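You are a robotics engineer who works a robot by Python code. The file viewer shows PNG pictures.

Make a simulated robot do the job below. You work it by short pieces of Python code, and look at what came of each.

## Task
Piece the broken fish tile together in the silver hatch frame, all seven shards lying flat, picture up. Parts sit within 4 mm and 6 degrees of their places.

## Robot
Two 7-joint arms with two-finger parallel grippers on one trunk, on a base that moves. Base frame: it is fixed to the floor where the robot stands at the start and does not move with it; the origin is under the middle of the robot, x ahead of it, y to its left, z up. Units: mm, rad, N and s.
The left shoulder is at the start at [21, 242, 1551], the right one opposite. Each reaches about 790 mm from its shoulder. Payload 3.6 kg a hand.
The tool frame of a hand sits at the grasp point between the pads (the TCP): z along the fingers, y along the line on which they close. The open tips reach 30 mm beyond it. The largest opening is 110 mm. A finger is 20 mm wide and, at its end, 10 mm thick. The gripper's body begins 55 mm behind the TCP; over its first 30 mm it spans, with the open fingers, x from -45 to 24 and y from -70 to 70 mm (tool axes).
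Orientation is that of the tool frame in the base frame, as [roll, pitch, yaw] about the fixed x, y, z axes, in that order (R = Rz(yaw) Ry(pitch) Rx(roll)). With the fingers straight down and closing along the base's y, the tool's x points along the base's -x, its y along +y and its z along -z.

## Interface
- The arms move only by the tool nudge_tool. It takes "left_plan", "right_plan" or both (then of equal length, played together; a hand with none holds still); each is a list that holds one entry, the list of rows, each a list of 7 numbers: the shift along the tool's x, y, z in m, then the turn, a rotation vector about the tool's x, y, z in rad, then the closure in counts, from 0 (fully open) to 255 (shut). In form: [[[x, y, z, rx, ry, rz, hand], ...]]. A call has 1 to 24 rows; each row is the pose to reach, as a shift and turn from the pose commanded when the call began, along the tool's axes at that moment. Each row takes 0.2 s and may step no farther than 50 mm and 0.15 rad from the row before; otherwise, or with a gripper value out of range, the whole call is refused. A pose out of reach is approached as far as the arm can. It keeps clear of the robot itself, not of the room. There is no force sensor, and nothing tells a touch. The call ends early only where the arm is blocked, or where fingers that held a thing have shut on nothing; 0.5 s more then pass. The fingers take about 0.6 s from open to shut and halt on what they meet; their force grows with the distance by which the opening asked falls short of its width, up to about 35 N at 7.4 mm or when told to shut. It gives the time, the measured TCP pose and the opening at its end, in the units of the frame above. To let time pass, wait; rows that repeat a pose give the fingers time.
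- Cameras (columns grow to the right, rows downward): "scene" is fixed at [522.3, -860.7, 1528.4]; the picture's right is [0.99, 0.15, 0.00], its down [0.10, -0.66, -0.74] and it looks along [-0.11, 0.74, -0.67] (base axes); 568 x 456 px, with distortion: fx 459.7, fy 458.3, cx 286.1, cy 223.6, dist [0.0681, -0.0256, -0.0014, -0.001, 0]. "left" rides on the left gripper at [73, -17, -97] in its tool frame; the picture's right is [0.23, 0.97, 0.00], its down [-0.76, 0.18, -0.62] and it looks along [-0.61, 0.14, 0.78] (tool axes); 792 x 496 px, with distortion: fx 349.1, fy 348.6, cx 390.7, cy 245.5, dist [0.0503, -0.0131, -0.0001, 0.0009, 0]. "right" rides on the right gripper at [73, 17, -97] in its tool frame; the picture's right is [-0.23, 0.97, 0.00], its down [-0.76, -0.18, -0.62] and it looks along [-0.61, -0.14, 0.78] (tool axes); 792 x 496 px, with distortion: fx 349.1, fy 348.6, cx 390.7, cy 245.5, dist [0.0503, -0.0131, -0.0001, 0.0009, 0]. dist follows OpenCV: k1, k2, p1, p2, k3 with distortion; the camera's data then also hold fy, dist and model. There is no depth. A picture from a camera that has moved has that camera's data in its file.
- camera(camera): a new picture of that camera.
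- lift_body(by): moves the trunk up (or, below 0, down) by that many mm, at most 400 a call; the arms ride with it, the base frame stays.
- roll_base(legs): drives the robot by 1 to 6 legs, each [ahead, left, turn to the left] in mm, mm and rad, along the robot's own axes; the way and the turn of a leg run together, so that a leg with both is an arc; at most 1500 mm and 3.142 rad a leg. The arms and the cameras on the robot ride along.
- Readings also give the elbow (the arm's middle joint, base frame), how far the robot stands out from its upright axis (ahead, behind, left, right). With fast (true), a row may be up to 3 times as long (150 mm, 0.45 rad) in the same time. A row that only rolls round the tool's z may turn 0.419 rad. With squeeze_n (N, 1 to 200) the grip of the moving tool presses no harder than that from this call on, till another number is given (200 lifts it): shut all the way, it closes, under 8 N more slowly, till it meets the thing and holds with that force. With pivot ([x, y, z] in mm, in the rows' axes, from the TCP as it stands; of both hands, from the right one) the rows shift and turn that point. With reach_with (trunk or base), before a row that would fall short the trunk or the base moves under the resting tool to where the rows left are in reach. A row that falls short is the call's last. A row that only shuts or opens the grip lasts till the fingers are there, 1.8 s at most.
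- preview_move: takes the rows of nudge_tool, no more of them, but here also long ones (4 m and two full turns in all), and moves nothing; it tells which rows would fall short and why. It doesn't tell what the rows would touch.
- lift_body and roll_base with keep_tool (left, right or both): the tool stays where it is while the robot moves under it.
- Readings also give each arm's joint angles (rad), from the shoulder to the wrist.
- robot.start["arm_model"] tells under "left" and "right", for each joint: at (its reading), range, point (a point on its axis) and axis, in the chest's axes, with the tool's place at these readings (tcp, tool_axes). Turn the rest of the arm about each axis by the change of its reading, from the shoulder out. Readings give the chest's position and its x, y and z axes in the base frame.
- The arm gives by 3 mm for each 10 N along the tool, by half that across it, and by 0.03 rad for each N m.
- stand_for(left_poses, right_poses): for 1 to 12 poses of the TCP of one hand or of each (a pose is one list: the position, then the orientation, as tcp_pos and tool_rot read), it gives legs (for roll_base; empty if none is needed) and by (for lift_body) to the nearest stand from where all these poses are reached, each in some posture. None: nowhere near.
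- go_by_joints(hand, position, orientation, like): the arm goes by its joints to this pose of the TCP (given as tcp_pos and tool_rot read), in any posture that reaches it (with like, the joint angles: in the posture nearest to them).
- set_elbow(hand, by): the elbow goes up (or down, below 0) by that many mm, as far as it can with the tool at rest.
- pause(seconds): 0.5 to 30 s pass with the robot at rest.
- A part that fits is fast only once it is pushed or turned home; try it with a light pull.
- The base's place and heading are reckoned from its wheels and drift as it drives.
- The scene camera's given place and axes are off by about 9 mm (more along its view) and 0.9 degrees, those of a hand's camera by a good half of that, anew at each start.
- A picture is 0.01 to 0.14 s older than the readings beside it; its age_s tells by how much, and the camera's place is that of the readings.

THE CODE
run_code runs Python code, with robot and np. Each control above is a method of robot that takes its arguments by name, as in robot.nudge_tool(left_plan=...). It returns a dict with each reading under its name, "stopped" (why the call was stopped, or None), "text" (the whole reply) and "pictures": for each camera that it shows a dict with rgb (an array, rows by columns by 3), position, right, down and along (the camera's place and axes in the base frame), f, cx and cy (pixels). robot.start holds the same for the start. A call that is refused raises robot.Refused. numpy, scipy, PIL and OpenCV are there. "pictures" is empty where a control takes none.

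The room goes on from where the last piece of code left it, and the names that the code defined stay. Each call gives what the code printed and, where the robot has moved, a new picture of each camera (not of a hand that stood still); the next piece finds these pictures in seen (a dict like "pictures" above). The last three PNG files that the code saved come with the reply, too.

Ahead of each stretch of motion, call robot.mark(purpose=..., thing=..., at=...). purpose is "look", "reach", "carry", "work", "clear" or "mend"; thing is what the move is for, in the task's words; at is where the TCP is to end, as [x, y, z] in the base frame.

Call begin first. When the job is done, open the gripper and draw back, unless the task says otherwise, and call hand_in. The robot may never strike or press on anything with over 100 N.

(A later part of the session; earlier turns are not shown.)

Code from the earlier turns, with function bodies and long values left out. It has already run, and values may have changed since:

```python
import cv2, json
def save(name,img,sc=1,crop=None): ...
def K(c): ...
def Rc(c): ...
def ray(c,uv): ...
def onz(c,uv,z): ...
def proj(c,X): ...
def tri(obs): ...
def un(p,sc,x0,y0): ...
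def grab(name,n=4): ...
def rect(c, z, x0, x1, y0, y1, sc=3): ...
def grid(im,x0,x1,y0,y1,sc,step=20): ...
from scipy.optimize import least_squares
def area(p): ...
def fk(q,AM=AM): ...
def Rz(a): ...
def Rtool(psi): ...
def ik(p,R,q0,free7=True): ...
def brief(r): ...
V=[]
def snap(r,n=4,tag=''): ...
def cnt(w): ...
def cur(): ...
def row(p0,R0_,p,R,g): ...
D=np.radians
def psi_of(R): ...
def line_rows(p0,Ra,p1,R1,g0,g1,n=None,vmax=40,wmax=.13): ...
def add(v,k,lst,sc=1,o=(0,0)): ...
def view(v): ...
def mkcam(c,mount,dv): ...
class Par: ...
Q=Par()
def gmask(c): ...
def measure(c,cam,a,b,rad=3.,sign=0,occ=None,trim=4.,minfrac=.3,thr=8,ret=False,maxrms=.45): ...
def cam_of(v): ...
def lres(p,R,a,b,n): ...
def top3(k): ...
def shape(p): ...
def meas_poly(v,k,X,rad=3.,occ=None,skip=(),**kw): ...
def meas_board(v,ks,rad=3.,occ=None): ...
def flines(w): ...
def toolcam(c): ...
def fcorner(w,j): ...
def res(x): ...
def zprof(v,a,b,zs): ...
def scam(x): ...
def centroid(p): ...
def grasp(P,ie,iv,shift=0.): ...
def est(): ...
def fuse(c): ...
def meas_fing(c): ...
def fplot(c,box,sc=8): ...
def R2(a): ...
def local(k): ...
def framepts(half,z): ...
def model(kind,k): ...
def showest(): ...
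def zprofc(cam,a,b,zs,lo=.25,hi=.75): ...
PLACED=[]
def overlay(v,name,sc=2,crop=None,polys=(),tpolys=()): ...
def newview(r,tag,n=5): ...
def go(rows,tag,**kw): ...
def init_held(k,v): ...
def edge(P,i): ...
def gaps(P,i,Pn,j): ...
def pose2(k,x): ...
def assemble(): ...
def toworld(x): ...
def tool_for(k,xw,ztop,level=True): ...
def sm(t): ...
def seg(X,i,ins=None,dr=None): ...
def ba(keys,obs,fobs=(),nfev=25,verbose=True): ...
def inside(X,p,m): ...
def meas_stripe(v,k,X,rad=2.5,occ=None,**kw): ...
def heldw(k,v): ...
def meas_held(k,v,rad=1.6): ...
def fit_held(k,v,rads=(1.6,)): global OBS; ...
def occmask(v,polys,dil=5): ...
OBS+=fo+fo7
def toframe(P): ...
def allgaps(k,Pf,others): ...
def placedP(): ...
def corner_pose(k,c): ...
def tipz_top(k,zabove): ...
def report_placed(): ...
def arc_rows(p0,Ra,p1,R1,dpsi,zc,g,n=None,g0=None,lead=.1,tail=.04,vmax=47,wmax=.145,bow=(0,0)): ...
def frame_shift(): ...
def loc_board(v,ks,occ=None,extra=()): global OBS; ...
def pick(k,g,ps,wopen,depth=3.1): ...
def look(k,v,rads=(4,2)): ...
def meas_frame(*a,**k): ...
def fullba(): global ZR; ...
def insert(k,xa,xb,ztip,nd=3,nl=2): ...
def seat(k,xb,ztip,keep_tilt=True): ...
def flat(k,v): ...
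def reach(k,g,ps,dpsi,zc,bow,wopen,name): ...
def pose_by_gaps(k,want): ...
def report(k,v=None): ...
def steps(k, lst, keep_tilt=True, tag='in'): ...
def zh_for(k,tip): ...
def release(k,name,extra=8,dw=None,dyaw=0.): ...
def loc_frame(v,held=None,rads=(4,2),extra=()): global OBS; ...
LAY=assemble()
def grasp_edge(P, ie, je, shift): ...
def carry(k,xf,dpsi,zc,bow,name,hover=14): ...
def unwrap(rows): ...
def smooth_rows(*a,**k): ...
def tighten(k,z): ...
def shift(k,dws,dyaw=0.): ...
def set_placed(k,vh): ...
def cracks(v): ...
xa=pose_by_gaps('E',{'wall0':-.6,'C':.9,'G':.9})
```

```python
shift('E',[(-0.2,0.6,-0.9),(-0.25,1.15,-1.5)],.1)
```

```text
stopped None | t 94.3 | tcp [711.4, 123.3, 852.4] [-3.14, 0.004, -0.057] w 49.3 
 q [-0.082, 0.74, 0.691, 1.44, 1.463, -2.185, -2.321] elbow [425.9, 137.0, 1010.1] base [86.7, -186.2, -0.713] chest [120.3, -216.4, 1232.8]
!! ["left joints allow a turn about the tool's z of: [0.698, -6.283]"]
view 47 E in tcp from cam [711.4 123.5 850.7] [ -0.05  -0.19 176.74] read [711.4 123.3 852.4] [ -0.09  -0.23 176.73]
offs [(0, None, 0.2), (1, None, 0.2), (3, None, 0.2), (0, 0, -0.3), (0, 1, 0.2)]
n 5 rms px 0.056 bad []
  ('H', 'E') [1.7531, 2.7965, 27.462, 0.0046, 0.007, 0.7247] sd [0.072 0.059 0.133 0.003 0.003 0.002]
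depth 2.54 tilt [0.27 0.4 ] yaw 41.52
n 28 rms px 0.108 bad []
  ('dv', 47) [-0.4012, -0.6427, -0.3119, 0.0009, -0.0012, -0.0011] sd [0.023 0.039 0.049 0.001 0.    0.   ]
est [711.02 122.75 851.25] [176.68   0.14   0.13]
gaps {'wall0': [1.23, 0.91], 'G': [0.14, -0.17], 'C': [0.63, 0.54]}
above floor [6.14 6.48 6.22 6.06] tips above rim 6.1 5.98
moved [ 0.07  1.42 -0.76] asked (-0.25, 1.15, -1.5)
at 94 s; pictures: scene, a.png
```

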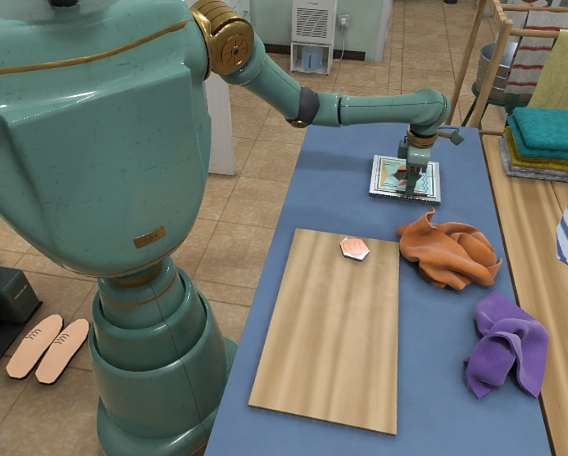

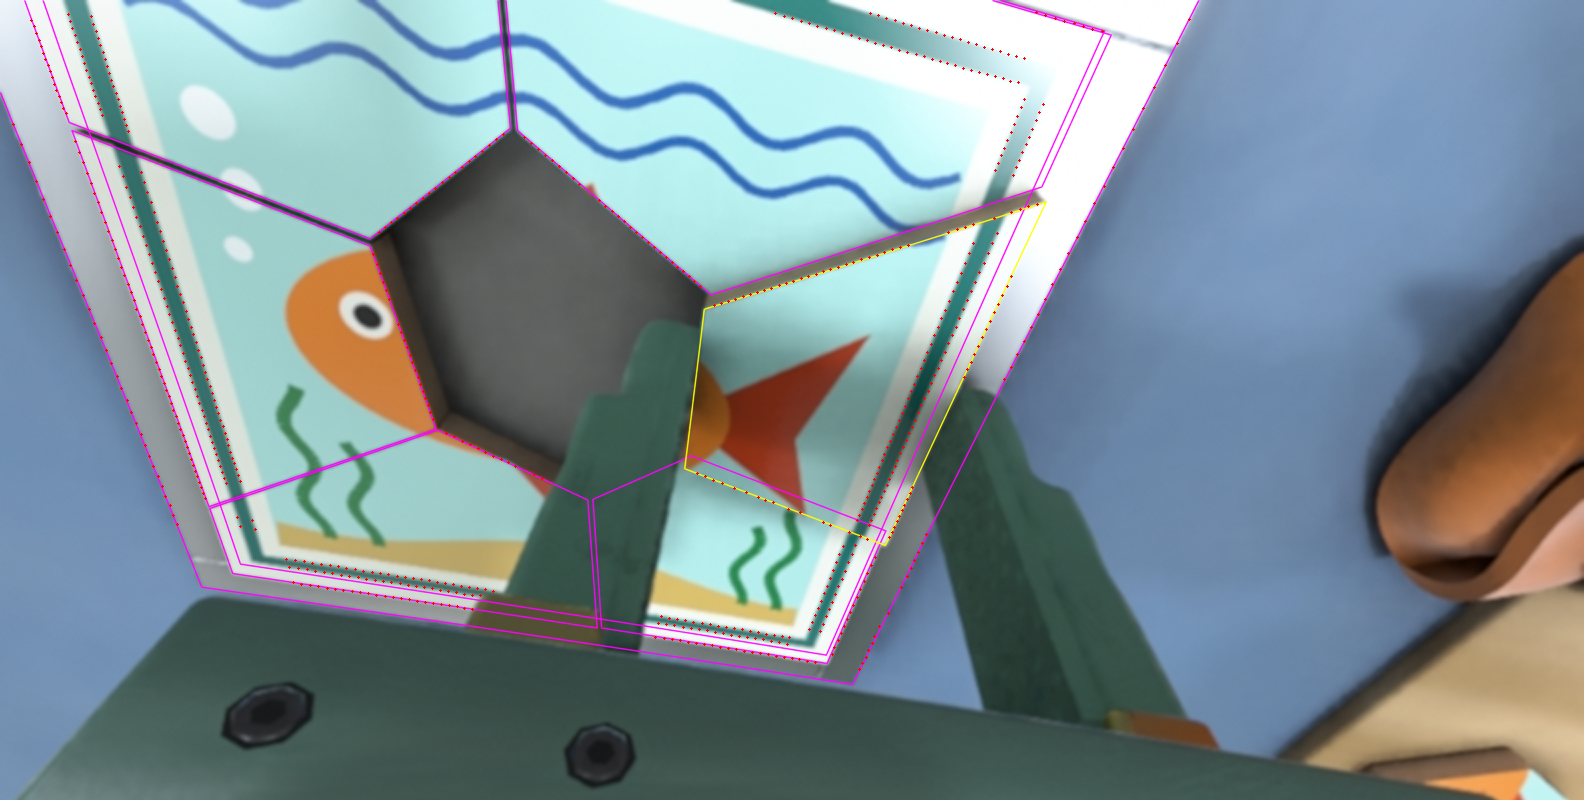

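```python
shift('E',[(-0.25,-0.15,-1.4),(-0.3,-0.3,-3.1),(-0.3,-0.7,-4.5)],.03)
```

```text
stopped None | t 95.2 | tcp [710.8, 123.6, 846.2] [-3.14, 0.004, -0.057] w 49.3 
 q [-0.077, 0.735, 0.684, 1.426, 1.442, -2.164, -2.34] elbow [421.2, 133.3, 1010.2] base [86.7, -186.2, -0.713] chest [120.3, -216.4, 1232.8]
!! ["left joints allow a turn about the tool's z of: [0.698, -6.283]"]
view 48 E in tcp from cam [711.9 123.4 845.4] [ -0.15  -0.21 176.68] read [710.8 123.6 846.2] [ -0.09  -0.23 176.73]
offs [(0, None, -0.0), (1, None, -0.2), (0, 0, -0.3), (0, 1, 0.3)]
n 4 rms px 0.125 bad []
  ('H', 'E') [1.5425, 2.7781, 27.4223, 0.0018, 0.0057, 0.7256] sd [0.076 0.068 0.151 0.004 0.004 0.002]
depth 2.58 tilt [0.1  0.33] yaw 41.57
n 24 rms px 0.309 bad [(48, 'fout', None, 0, None, None, [0.1, 1.3])]
  ('dv', 48) [-0.3149, -0.5491, 0.5433, 0.0011, -0.0046, -0.0048] sd [0.028 0.054 0.066 0.001 0.001 0.   ]
est [711.04 122.96 846.35] [176.43  -0.05   0.2 ]
gaps {'wall0': [1.61, 1.02], 'G': [0.25, -0.26], 'C': [0.52, 0.26]}
above floor [1.12 1.62 1.51 1.27] tips above rim 1.26 1.06
moved [ 0.02  0.21 -4.9 ] asked (-0.3, -0.7, -4.5)
at 95 s; pictures: scene, left, a.png
```

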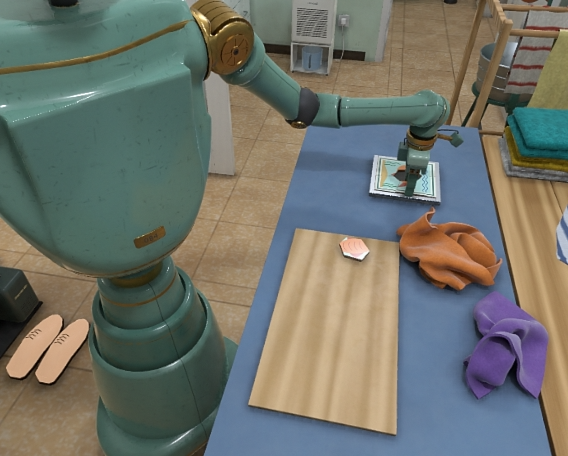

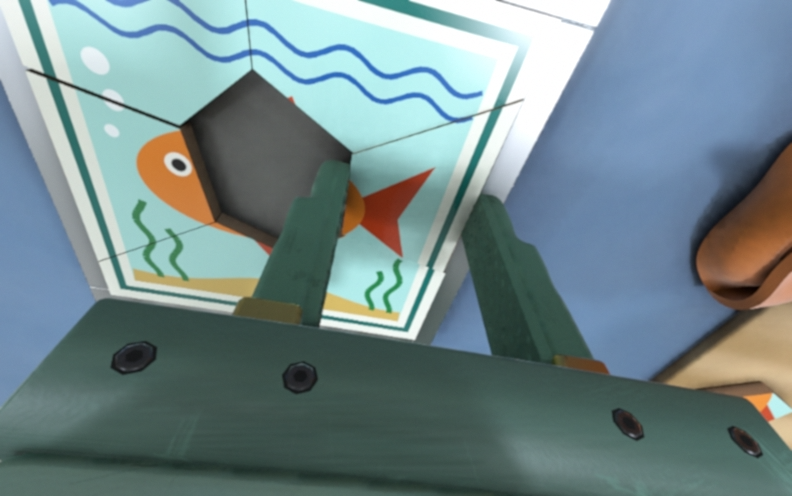

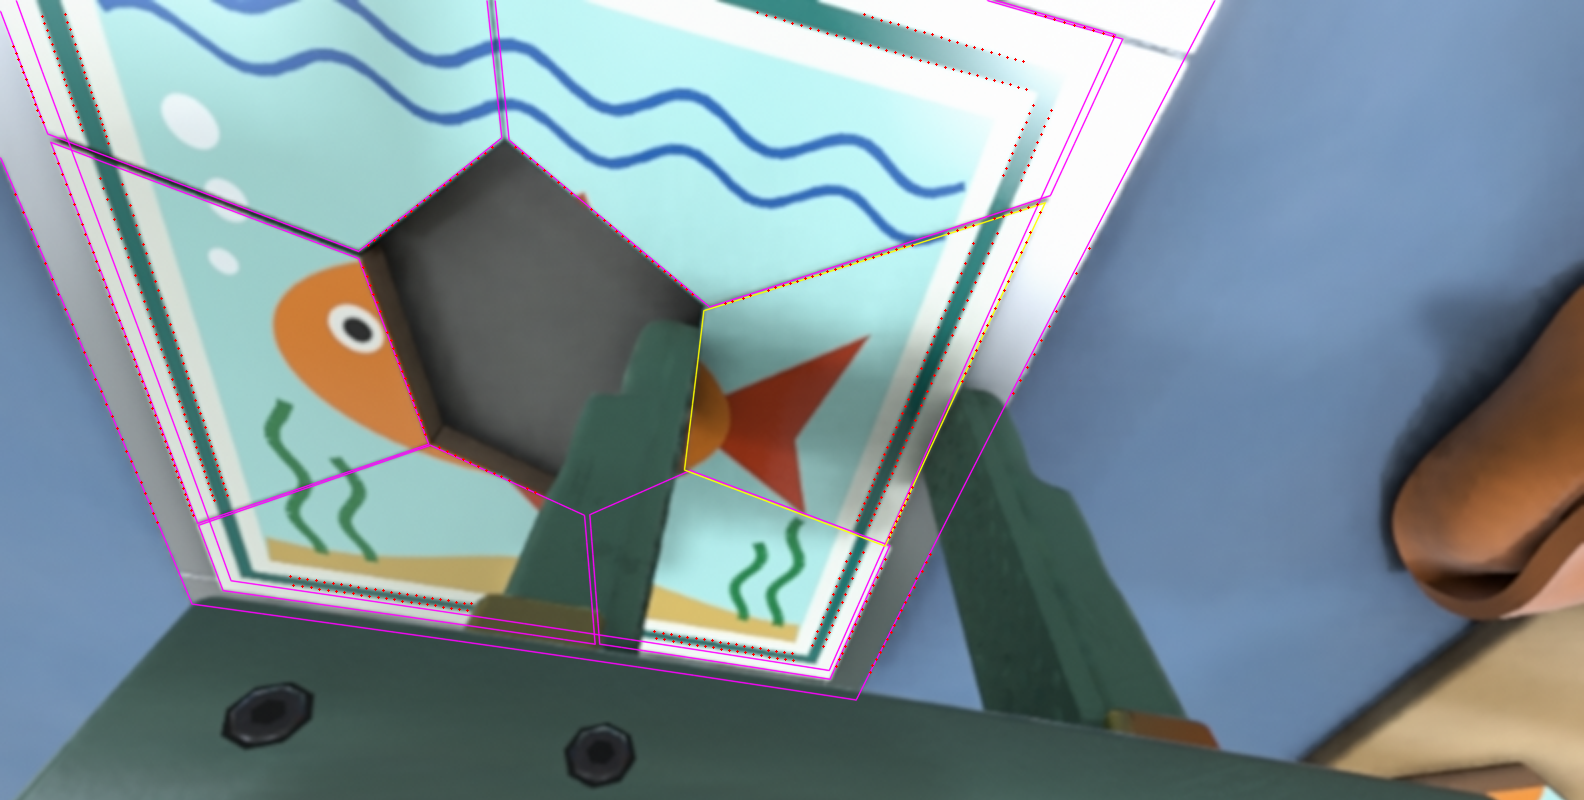

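```python
def reposed(k,new):
    Q.add(('L',new),Q.d[('L',k)].copy(),[1.5,1.5,.02]); PLACED[PLACED.index(k)]=new
v=48
OBS=[o for o in OBS if not(o['v']==v and o['kind']=='held')]
ba([('H','E')],[o for o in OBS if o['kind']=='held' and o['k']=='E'])
reposed('G','G2'); loc_frame(v,'E',(4,2),[('L','G2')]); showest(); report('E'); report_placed(); cracks(v)
xe=pose_by_gaps('E',{'wall0':.1,'C':.75,'G':.75})
def best_D(P):
    from scipy.optimize import linprog
    f=lambda x:np.concatenate(list(allgaps('D',pose2('D',x),P).values()))
    x=LAY['D'].copy(); s=least_squares(lambda x:np.exp(-2*f(x)),x); print('D',{a:b.round(2).tolist() for a,b in allgaps('D',pose2('D',s.x),P).items()}); return s.x
P=placedP(); P['E']=pose2('E',xe); best_D(P)
```

```text
n 25 rms px 0.067 bad []
  ('H', 'E') [1.7415, 2.8115, 27.4798, 0.0048, 0.0064, 0.7246] sd [0.049 0.048 0.115 0.002 0.002 0.001]
n 24 rms px 0.102 bad []
  ('dv', 48) [-0.1615, -0.205, 0.1829, 0.0007, -0.0006, -0.0002] sd [0.056 0.053 0.059 0.001 0.001 0.001]
  ('L', 'G2') [760.34, 140.4101, 0.5749] sd [0.057 0.08  0.001]
est [711.19 123.31 845.99] [176.7    0.17   0.17]
gaps {'wall0': [1.79, 1.49], 'G': [0.24, 0.02], 'C': [0.61, 0.53]}
above floor [0.89 1.13 0.94 0.83] tips above rim 0.85 0.69
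A {'wall0': [0.18, 0.29], 'wall4': [0.27, 0.27], 'C': [1.18, 1.19], 'B': [0.35, 0.47]}
G {'wall0': [0.11, 0.09], 'wall4': [0.94, 0.93], 'F': [0.33, 0.22]}
F {'wall0': [0.19, 0.31], 'wall4': [0.16, 0.28], 'B': [1.16, 1.31], 'G': [0.22, 0.33]}
C {'wall0': [0.12, 0.16], 'wall4': [0.58, 0.65], 'A': [1.19, 1.18]}
B {'wall0': [0.29, 0.23], 'A': [0.47, 0.35], 'F': [1.31, 1.17]}
crack centre off model / dark width {'AB': (-0.01, 0.2), 'BF': (0.03, 0.9), 'FG': (-0.0, 0.22)}
E {'wall0': [0.2, 0.19], 'G': [0.89, 0.88], 'C': [0.82, 0.92]}
D {'A': [0.75, 0.98], 'B': [0.94, 0.74], 'F': [0.83, 0.82], 'G': [0.72, 0.74], 'E': [1.03, 0.98], 'C': [0.76, 0.78]}
at 95 s; pictures: none, as the robot has not moved
```

```python
def look2(k,v,rads=(4,2),extra=()):
    print('in hand',[(o['i'],o.get('ins'),round(o['off'],1)) for o in meas_held(k,v)]); loc_frame(v,k,rads,extra); showest(); report(k)
    overlay(v,'a.png',2,(0,0,792,400),[model('fin',None),model('fout',None)]+[model('placed',j) for j in PLACED],[model('held',k)])
def shift(k,dws,dyaw=0.):
    p0,Ra=est(); v=go([row(p0,Ra,p0+np.array(d),Rz(D(dyaw))@Ra,255) for d in dws],k+' in'); look2(k,v); print('moved',(est()[0]-p0).round(2),'asked',dws[-1])
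shift('E',[(-0.15,-1.6,0.1)],.1)
```

```text
stopped None | t 95.7 | tcp [710.3, 123.8, 845.0] [-3.134, 0.004, -0.051] w 49.3 
 q [-0.077, 0.733, 0.681, 1.431, 1.442, -2.166, -2.325] elbow [422.3, 135.9, 1012.1] base [86.7, -186.2, -0.713] chest [120.2, -216.3, 1232.8]
!! ["left joints allow a turn about the tool's z of: [0.698, -6.283]"]
view 49 E in tcp from cam [712.3 121.  845.7] [ -0.23  -0.23 177.1 ] read [710.3 123.8 845. ] [ -0.44  -0.23 177.08]
in hand [(0, None, 0.2), (1, None, 0.5), (0, 0, -0.3), (0, 1, 0.2)]
n 24 rms px 0.134 bad []
  ('dv', 49) [-0.6002, -0.6656, -0.1637, -0.0025, -0.0007, -0.0041] sd [0.023 0.039 0.054 0.001 0.    0.   ]
est [710.68 121.74 845.2 ] [176.85   0.17   0.2 ]
gaps {'wall0': [0.13, 0.04], 'G': [1.31, 1.24], 'C': [0.49, 0.55]}
above floor [0.08 0.33 0.16 0.04] tips above rim 0.08 -0.12
moved [-0.51 -1.56 -0.79] asked (-0.15, -1.6, 0.1)
at 96 s; pictures: scene, a.png
```

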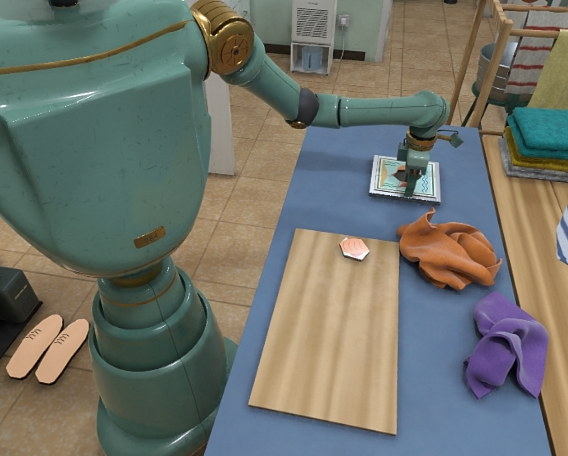

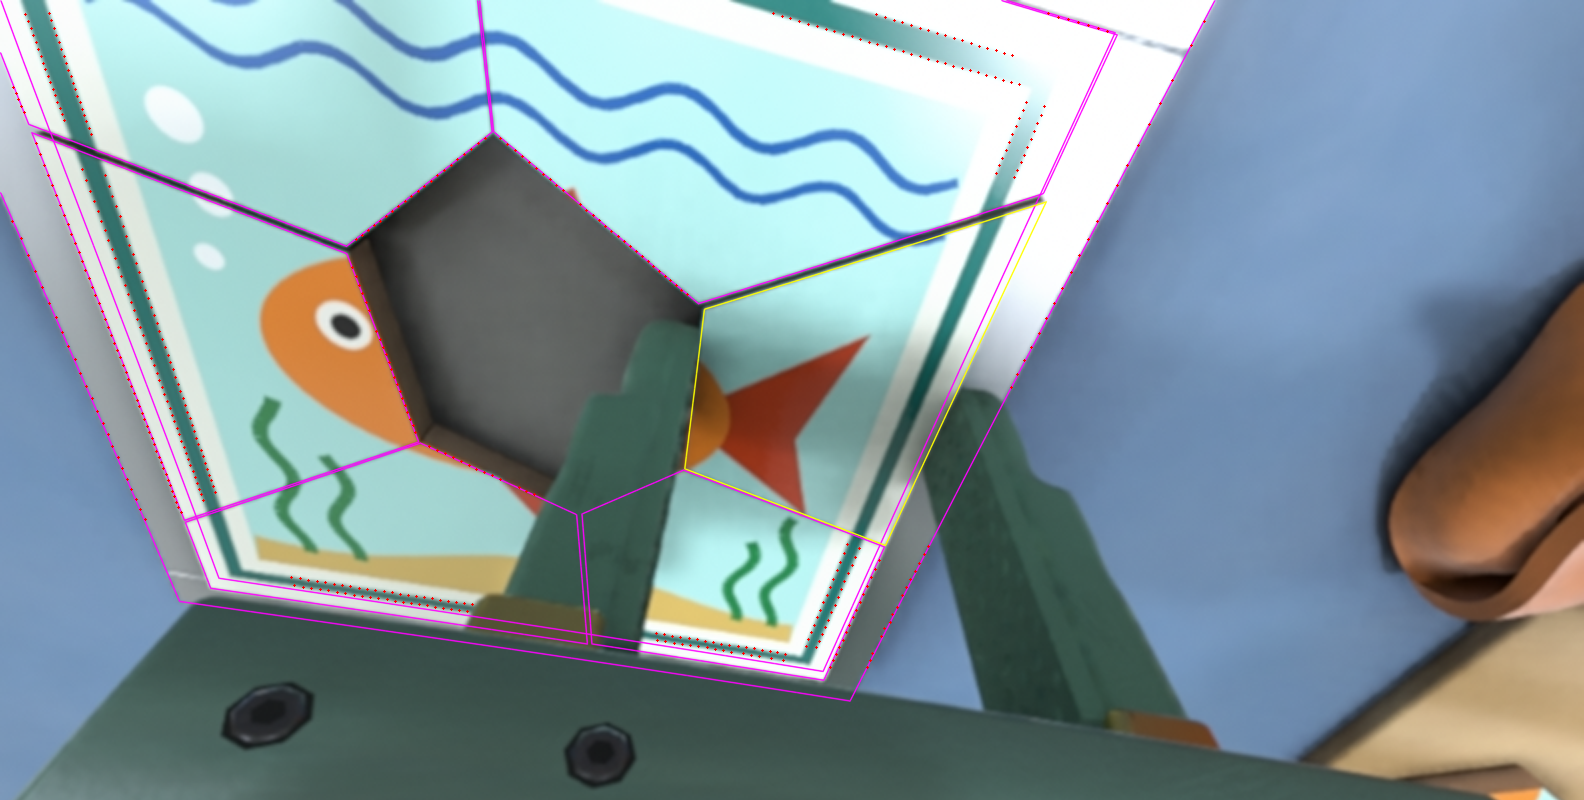

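```python
release('E','fish tail shard',extra=7); cracks(len(V)-1); fullba(); LAY=assemble(); xd=best_D(placedP())
PD=Q.d[('P','D')]; print(np.degrees(toworld(xd)[2]),shape(PD))
for ie in range(6):
    a,b=edge(PD,ie); e=(b-a)/np.linalg.norm(b-a); n=np.array([-e[1],e[0]]); hs=(PD-a)@n; iv=hs.argmax()
    print(ie,'dir',np.degrees(np.arctan2(e[1],e[0])).round(1),'len',np.linalg.norm(b-a).round(1),'top vertex',iv,'along',((PD[iv]-a)@e).round(1),'h',hs[iv].round(1),'com',((centroid(PD)-a)@e).round(1),'opp edge',np.c_[(PD-a)@e,hs][[(ie+3)%6,(ie+4)%6]].round(1).tolist())
```

```text
stopped None | t 96.2 | tcp [710.9, 122.0, 846.9] [-3.136, 0.003, -0.051] w 55.8 
 q [-0.065, 0.723, 0.689, 1.433, 1.435, -2.182, -2.327] elbow [422.7, 132.8, 1006.7] base [86.7, -186.2, -0.713] chest [120.2, -216.5, 1233.0]
!! ["left joints allow a turn about the tool's z of: [0.698, -6.283]"]
view 50 E released tcp from cam [711.1 120.9 846.8] [ -0.2   -0.17 177.09] read [710.9 122.  846.9] [ -0.32  -0.17 177.08]
n 28 rms px 0.1 bad []
  ('dv', 50) [0.0903, -0.4651, -0.5373, -0.0009, -0.0001, 0.0002] sd [0.022 0.036 0.048 0.001 0.    0.   ]
  ('L', 'E') [712.2324, 119.035, -2.4698] sd [0.381 0.037 0.001]
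est [711.07 120.97 846.29] [177.1    0.15   0.22]
A {'wall0': [0.18, 0.29], 'wall4': [0.27, 0.27], 'C': [1.18, 1.19], 'B': [0.35, 0.47]}
G {'wall0': [0.11, 0.09], 'wall4': [0.94, 0.93], 'F': [0.33, 0.22], 'E': [1.19, 1.13]}
F {'wall0': [0.19, 0.31], 'wall4': [0.16, 0.28], 'B': [1.16, 1.31], 'G': [0.22, 0.33]}
C {'wall0': [0.12, 0.16], 'wall4': [0.58, 0.65], 'A': [1.19, 1.18], 'E': [0.63, 0.47]}
B {'wall0': [0.29, 0.23], 'A': [0.47, 0.35], 'F': [1.31, 1.17]}
E {'wall0': [0.16, 0.23], 'G': [1.13, 1.18], 'C': [0.47, 0.63]}
E free fit, corner heights off the tile plane [-0.02 -0.27  0.22  0.32] 4
crack centre off model / dark width {'AB': (0.0, 0.19), 'BF': (0.03, 0.91), 'FG': (-0.01, 0.23), 'GE': (-0.01, 0.79), 'EC': (-0.05, 0.29)}
F [705.124 173.934  -0.056 814.156] [152.93 175.52] ZP [817.6] ZT [816.43] ZR 815.22
gap 0.63 tile 152.0 rms 0.04 max 0.15
D {'A': [0.78, 1.01], 'B': [0.97, 0.78], 'F': [0.83, 0.82], 'G': [0.76, 0.76], 'E': [1.06, 0.99], 'C': [0.77, 0.8]}
70.30541446774221 (array([26.4, 36.3, 39.5, 33.4, 38.7, 34. ]), array([118.6, 128.4, 122.3, 105.6, 122.9, 122.2]))
0 dir -122.2 len 26.4 top vertex 3 along 35.9 h 65.8 com 16.7 opp edge [[35.9, 65.8], [2.6, 63.6]]
1 dir -70.5 len 36.3 top vertex 4 along 35.1 h 58.2 com 19.6 opp edge [[35.1, 58.2], [-3.1, 52.0]]
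2 dir -12.8 len 39.5 top vertex 5 along 22.9 h 61.1 com 14.7 opp edge [[22.9, 61.1], [-10.6, 55.6]]
3 dir 61.5 len 33.4 top vertex 1 along 13.7 h 65.0 com 21.3 opp edge [[40.1, 63.3], [13.7, 65.0]]
4 dir 118.7 len 38.7 top vertex 2 along 8.1 h 57.6 com 20.1 opp edge [[43.9, 51.8], [8.1, 57.6]]
5 dir 176.5 len 34.0 top vertex 3 along -6.6 h 63.0 com 13.3 opp edge [[32.4, 56.6], [-6.6, 63.0]]
at 96 s; pictures: scene, left, a.png
```

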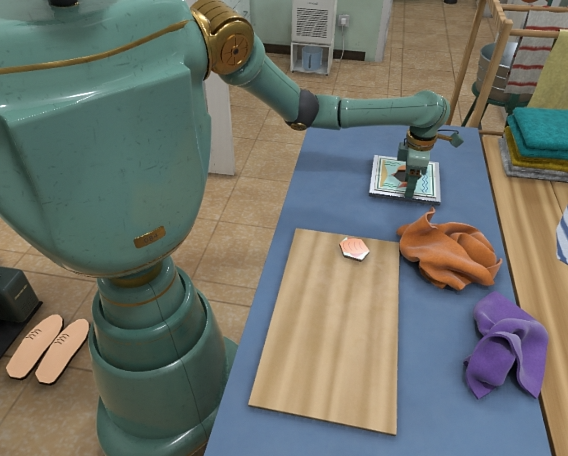

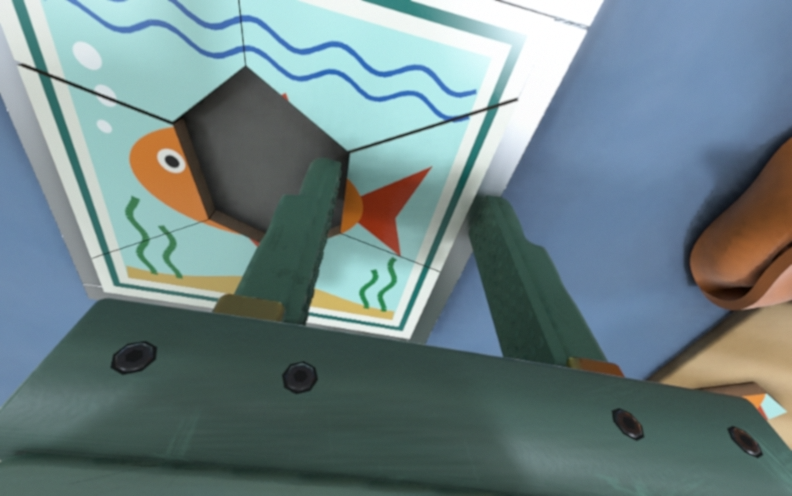

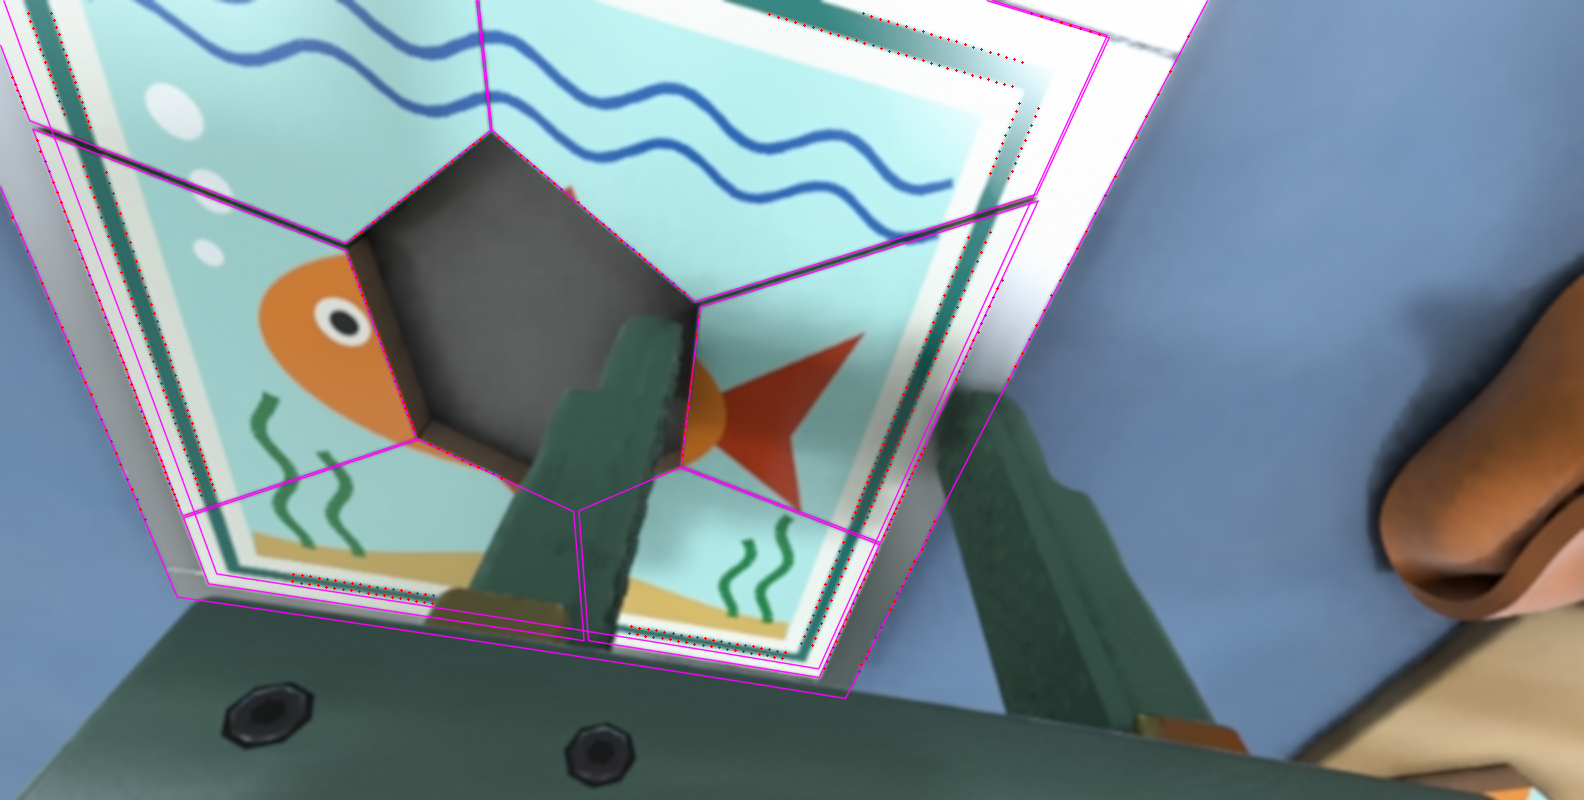

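```python
g,ps,h,co=grasp(Q.d[('P','D')],3,1,4.5); ps-=np.pi; print(g,np.degrees(ps),h)
reach('D',g,ps,64,935,(-25,10),80,'fish body shard')
```

```text
[ 581.758 -121.119] -118.46401985116691 65.00550954786871
12 every row is in reach
stopped None | t 99.0 | tcp [581.9, -119.6, 865.1] [-3.135, 0.002, 1.074] w 79.8 
 q [-0.021, 0.942, -0.117, 2.112, 1.614, -2.073, -0.157] elbow [458.5, 141.7, 1040.1] base [86.7, -186.2, -0.713] chest [120.2, -216.5, 1232.7]
!! ["left joints allow a turn about the tool's z of: [2.793, -3.142]"]
view 51 pre D tcp from cam [ 582.4 -121.   864.2] [  -0.42   -0.18 -118.57] read [ 581.9 -119.6  865.1] [  -0.38   -0.11 -118.46]
n 63 rms px 0.092 bad []
  ('dv', 51) [0.224, -0.1509, 0.7777, -0.0007, -0.0002, -0.0004] sd [0.075 0.091 0.141 0.001 0.001 0.001]
est [ 582.4  -120.43  865.43] [-118.54    0.41    0.02]
[26.4 36.3 39.5 33.4 38.7 34. ] [118.6 128.3 122.3 105.6 122.9 122.2]
at 99 s; pictures: scene, left, a.png
```

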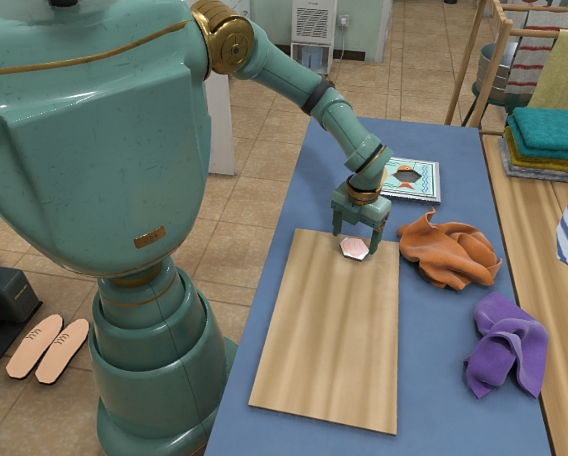

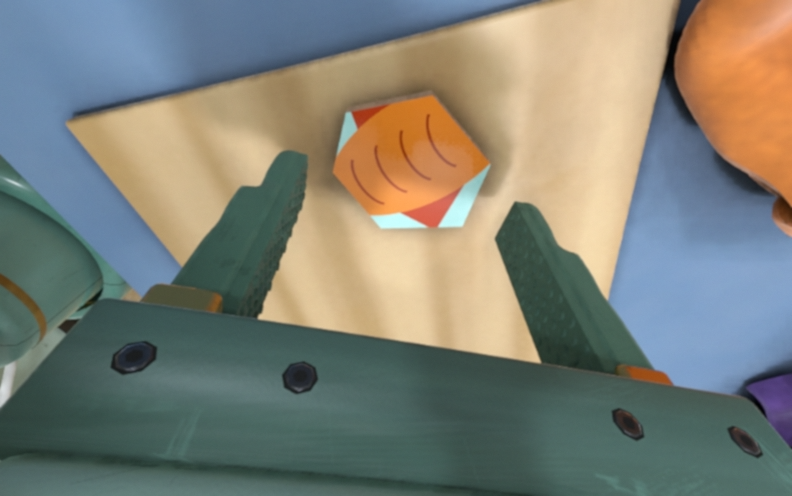

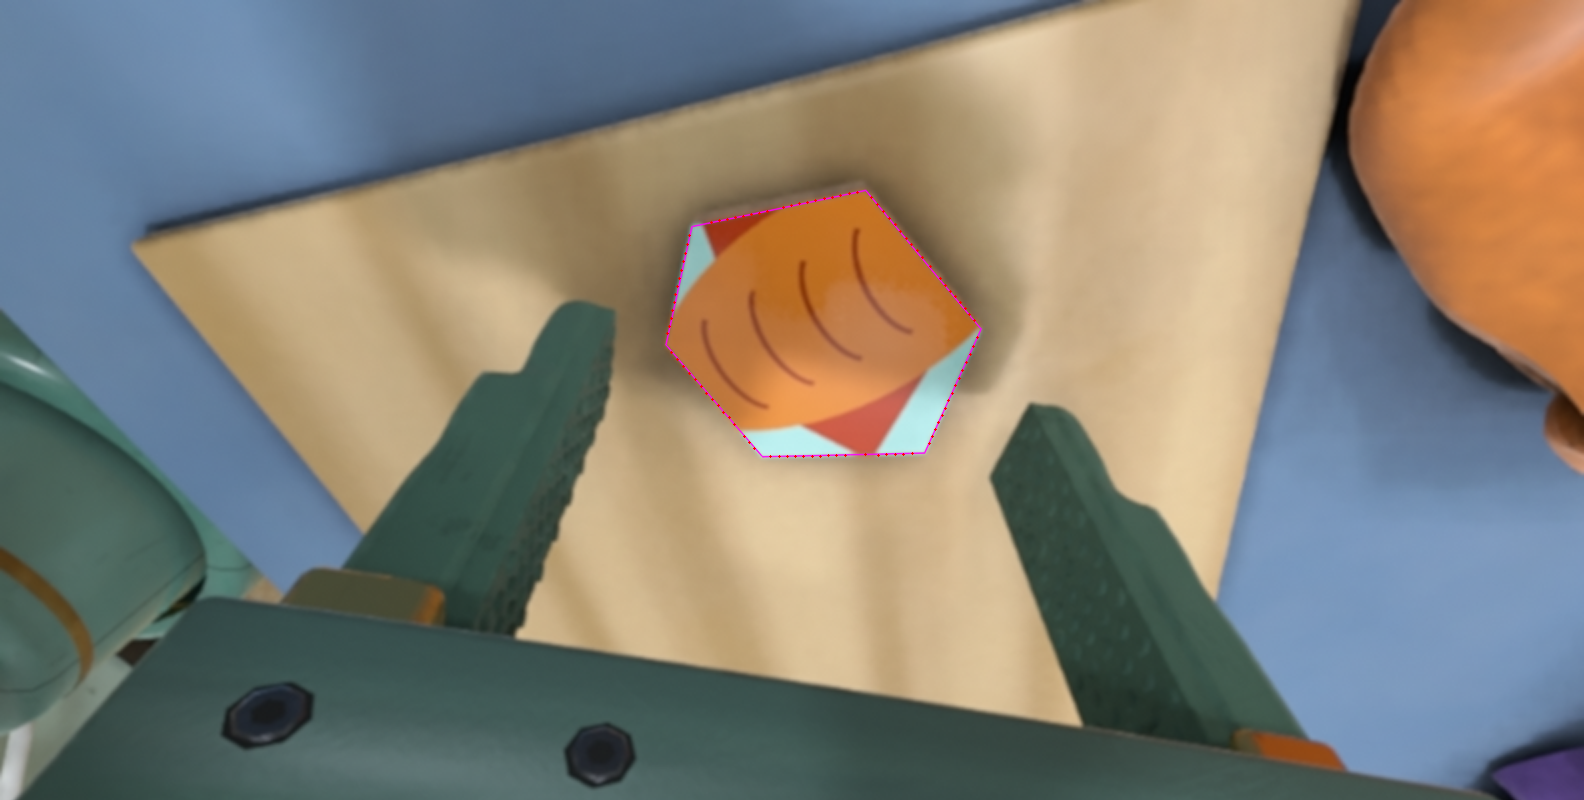

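```python
g,ps,h,co=grasp(Q.d[('P','D')],3,1,4.5); ps-=np.pi
pick('D',g,ps,75,depth=2.7)
```

```text
stopped None | t 100.2 | tcp [581.1, -122.4, 842.0] [-3.139, -0.001, 1.072] w 74.0 
 q [-0.033, 0.892, -0.134, 2.066, 1.518, -2.03, -0.218] elbow [450.5, 135.4, 1031.4] base [86.7, -186.2, -0.713] chest [120.2, -216.5, 1232.7]
!! ["left joints allow a turn about the tool's z of: [2.793, -3.142]"]
view 52 at D tcp from cam [ 581.7 -121.7  842.6] [   0.01    0.15 -118.54] read [ 581.1 -122.4  842. ] [  -0.15    0.06 -118.58]
n 69 rms px 0.094 bad []
  ('dv', 52) [0.2243, 0.4902, -0.0982, -0.0006, 0.0001, -0.0004] sd [0.049 0.061 0.104 0.001 0.001 0.001]
est [ 581.63 -121.58  842.21] [-118.58    0.01    0.09]
err [0.13 0.47 1.52]
stopped None | t 101.3 | tcp [580.0, -121.0, 844.0] [3.137, -0.005, 1.074] w 64.2 
 q [-0.033, 0.897, -0.138, 2.079, 1.52, -2.035, -0.204] elbow [446.9, 135.7, 1031.0] base [86.6, -186.2, -0.713] chest [120.1, -216.5, 1232.7]
!! ["left joints allow a turn about the tool's z of: [2.793, -3.142]"]
view 53 grip D tcp from cam [ 581.3 -121.2  844.1] [   0.2     0.49 -118.46] read [ 580. -121.  844.] [   0.26    0.29 -118.46]
no others in view
est [ 580.67 -121.1   844.07] [-118.46   -0.39    0.23]
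offs [(0, None, 0.9), (1, None, -1.0), (2, None, -1.7), (4, None, 1.1), (5, None, 2.0)]
n 5 rms px 0.049 bad []
  ('H', 'D') [3.2007, 1.3594, 28.3206, -0.0041, -0.005, 2.0754] sd [0.073 0.042 0.166 0.003 0.003 0.003]
depth 1.68 tilt [-0.23 -0.29] yaw 118.91
[[22.3, -31.1, 28.3], [-4.1, -32.6, 28.1], [-28.2, -5.4, 28.1], [-17.3, 32.5, 28.3], [16.1, 32.3, 28.5], [36.9, -0.3, 28.5]]
at 101 s; pictures: scene, left, a.png
```

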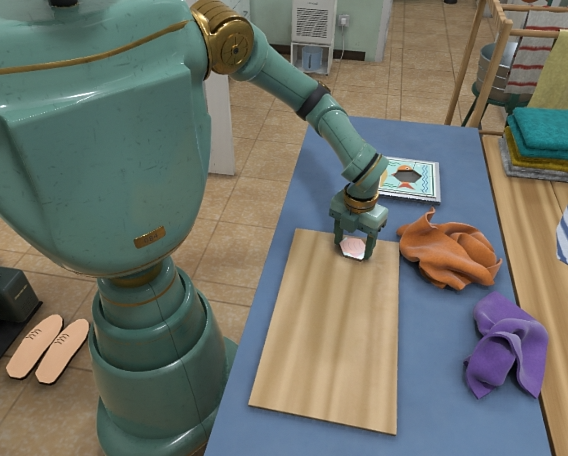

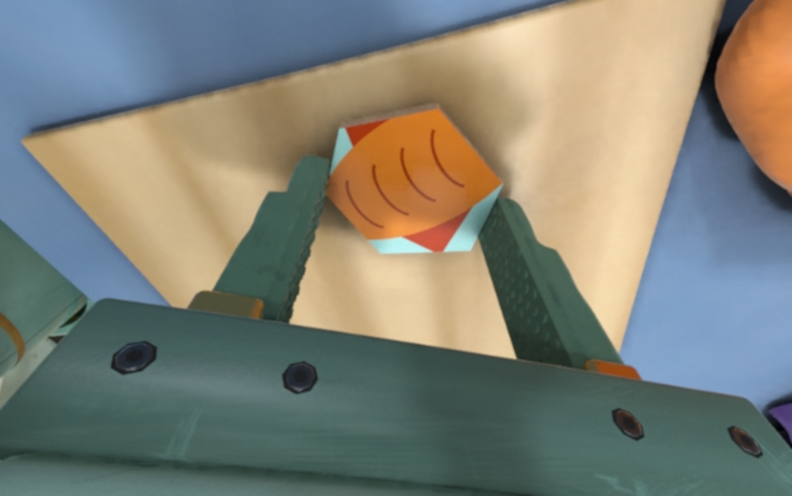

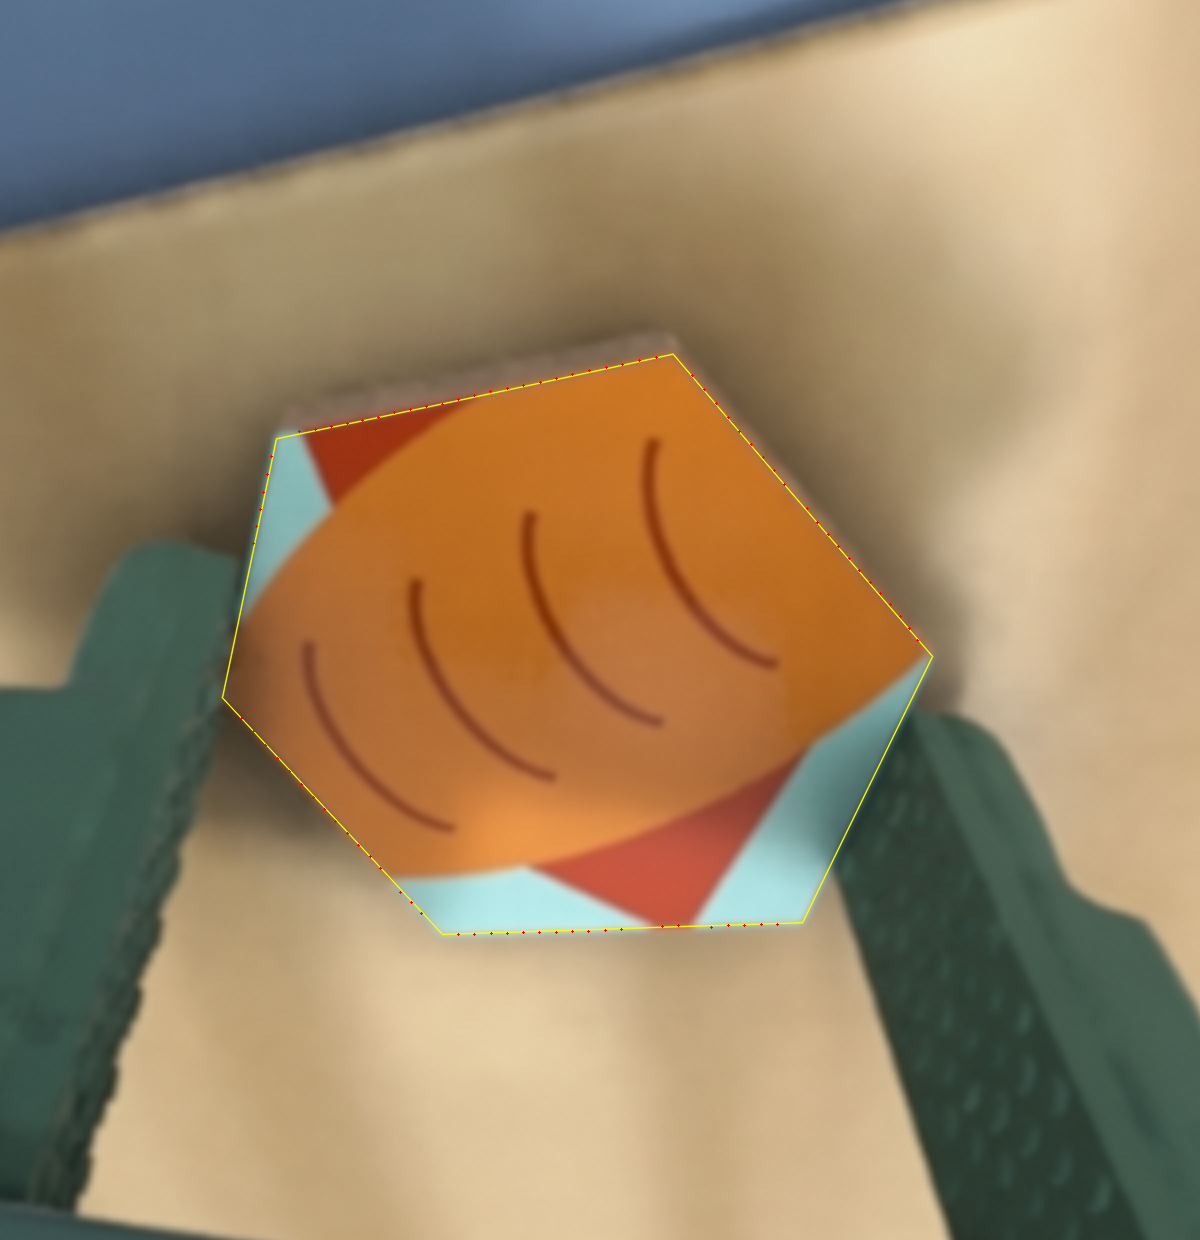

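```python
p0,Ra=est(); p1,R1=tool_for('D',toworld(xd),Q.d['ZP'][0]+3)
robot.mark(purpose='carry',thing='fish body shard',at=[float(x) for x in p1])
v=go([[0,0,-.002,0,0,0,255],[0,0,-.006,0,0,0,255]],'D lifted'); fit_held('D',v,(3,1.6))
def slip(va,vb,box):
    x0,y0,x1,y1=box; out=[]
    def hp(v_):
        g=V[v_]['rgb'][...,1].astype(np.float32); return (g/cv2.GaussianBlur(g,(0,0),4))[y0:y1,x0:x1].copy()
    cc,Wm=cv2.findTransformECC(hp(va),hp(vb),np.eye(2,3,dtype=np.float32),cv2.MOTION_AFFINE)
    C=np.array([[0,0,1],[x1-x0,0,1],[x1-x0,y1-y0,1],[0,y1-y0,1.]]); print('pattern shift px',round(cc,2),(C@Wm.T-C[:,:2]).round(2).tolist())
slip(53,v,(355,135,455,225))
```

```text
stopped None | t 102.2 | tcp [579.7, -121.7, 849.3] [3.137, -0.005, 1.074] w 64.1 
 q [-0.033, 0.913, -0.136, 2.093, 1.539, -2.04, -0.187] elbow [454.3, 139.5, 1030.1] base [86.7, -186.2, -0.713] chest [120.3, -216.5, 1232.7]
!! ["left joints allow a turn about the tool's z of: [2.793, -3.142]"]
view 54 D lifted tcp from cam [ 580.3 -123.   849.9] [   0.21    0.49 -118.43] read [ 579.7 -121.7  849.3] [   0.26    0.29 -118.46]
offs [(0, None, 0.3), (1, None, 0.1), (2, None, 0.2), (4, None, 2.5), (5, None, 0.2)]
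n 5 rms px 0.168 bad []
  ('H', 'D') [4.2, 1.5705, 26.5928, -0.0108, 0.0146, 2.0756] sd [0.107 0.055 0.255 0.004 0.006 0.004]
depth 3.41 tilt [-0.62  0.84] yaw 118.92
pattern shift px 1.0 [[0.07, -0.02], [0.06, 0.01], [0.01, -0.01], [0.02, -0.03]]
at 102 s; pictures: scene, left
```

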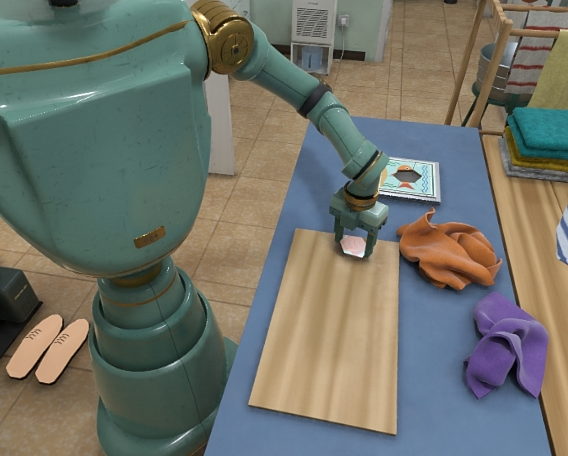

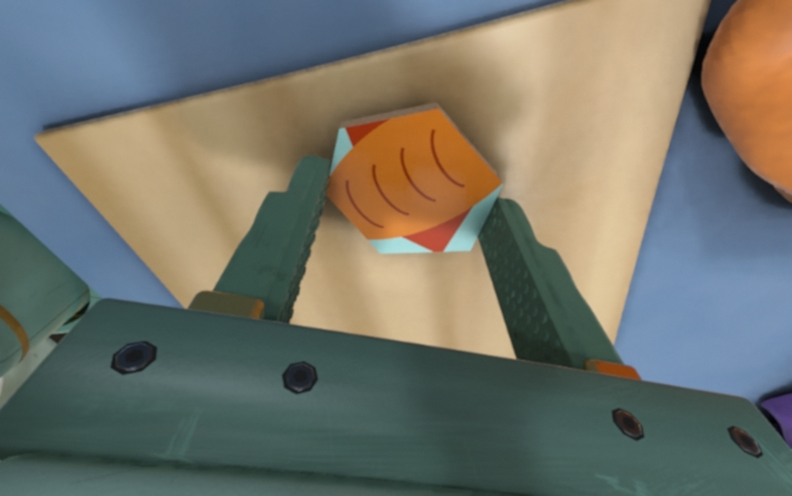

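```python
OBS=[o for o in OBS if not(o['v']==54)]
Q.mu[('H','D')][2]=27.8; Q.sig[('H','D')][2]=.35
ba([('H','D')],[o for o in OBS if o['kind']=='held' and o['k']=='D'])
p0,Ra=est(); p1,R1=tool_for('D',toworld(xd),Q.d['ZP'][0]+13)
rows,kw=smooth_rows(p0,Ra,p1,R1,D(70),878,255,bow=(-25,10),lead=.03,vmax=36); pv=robot.preview_move(left_plan=[rows])['text']; print(len(rows),kw,pv,p1)
if pv=='every row is in reach':
    v=go(rows,'D over frame',**kw); slip(53,v,(355,135,455,225)); look2('D',v,(6,4,2))
```

```text
n 5 rms px 0.047 bad []
  ('H', 'D') [3.2235, 1.3551, 28.2637, -0.004, -0.0042, 2.0753] sd [0.072 0.042 0.163 0.003 0.003 0.003]
12 {} every row is in reach [712.196 171.996 858.841]
stopped None | t 105.0 | tcp [712.3, 175.7, 857.1] [3.141, -0.004, 2.293] w 64.1 
 q [-0.386, 0.976, 0.653, 1.332, 1.632, -1.838, -0.113] elbow [425.7, 190.8, 1080.9] base [86.6, -186.2, -0.713] chest [119.5, -216.4, 1232.3]
!! ["left joints allow a turn about the tool's z of: [2.793, -3.142]"]
view 55 D over frame tcp from cam [711.7 175.3 859.7] [ -0.03   0.27 -48.67] read [712.3 175.7 857.1] [  0.03   0.23 -48.62]
pattern shift px 0.98 [[-0.03, 0.04], [-0.09, 0.02], [-0.04, 0.08], [0.03, 0.09]]
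in hand [(0, None, 0.6), (1, None, 0.1), (2, None, -0.0), (4, None, 0.0), (5, None, 0.2)]
n 27 rms px 0.254 bad [(55, 'fout', None, 3, None, None, [-1.1, -1.3])]
  ('dv', 55) [-0.3284, -0.3906, -0.2346, -0.0018, 0.0007, 0.0026] sd [0.044 0.055 0.031 0.001 0.001 0.   ]
est [711.69 175.12 858.14] [-48.5    0.2    0.08]
gaps {'A': [-1.0, -0.7], 'B': [-2.14, -2.25], 'F': [-0.73, -0.7], 'G': [2.88, 2.94], 'E': [4.01, 4.05], 'C': [2.08, 2.14]}
above floor [12.46 12.49 12.35 12.13 12.1  12.27] tips above rim 12.94 12.82
at 105 s; pictures: scene, left, a.png
```

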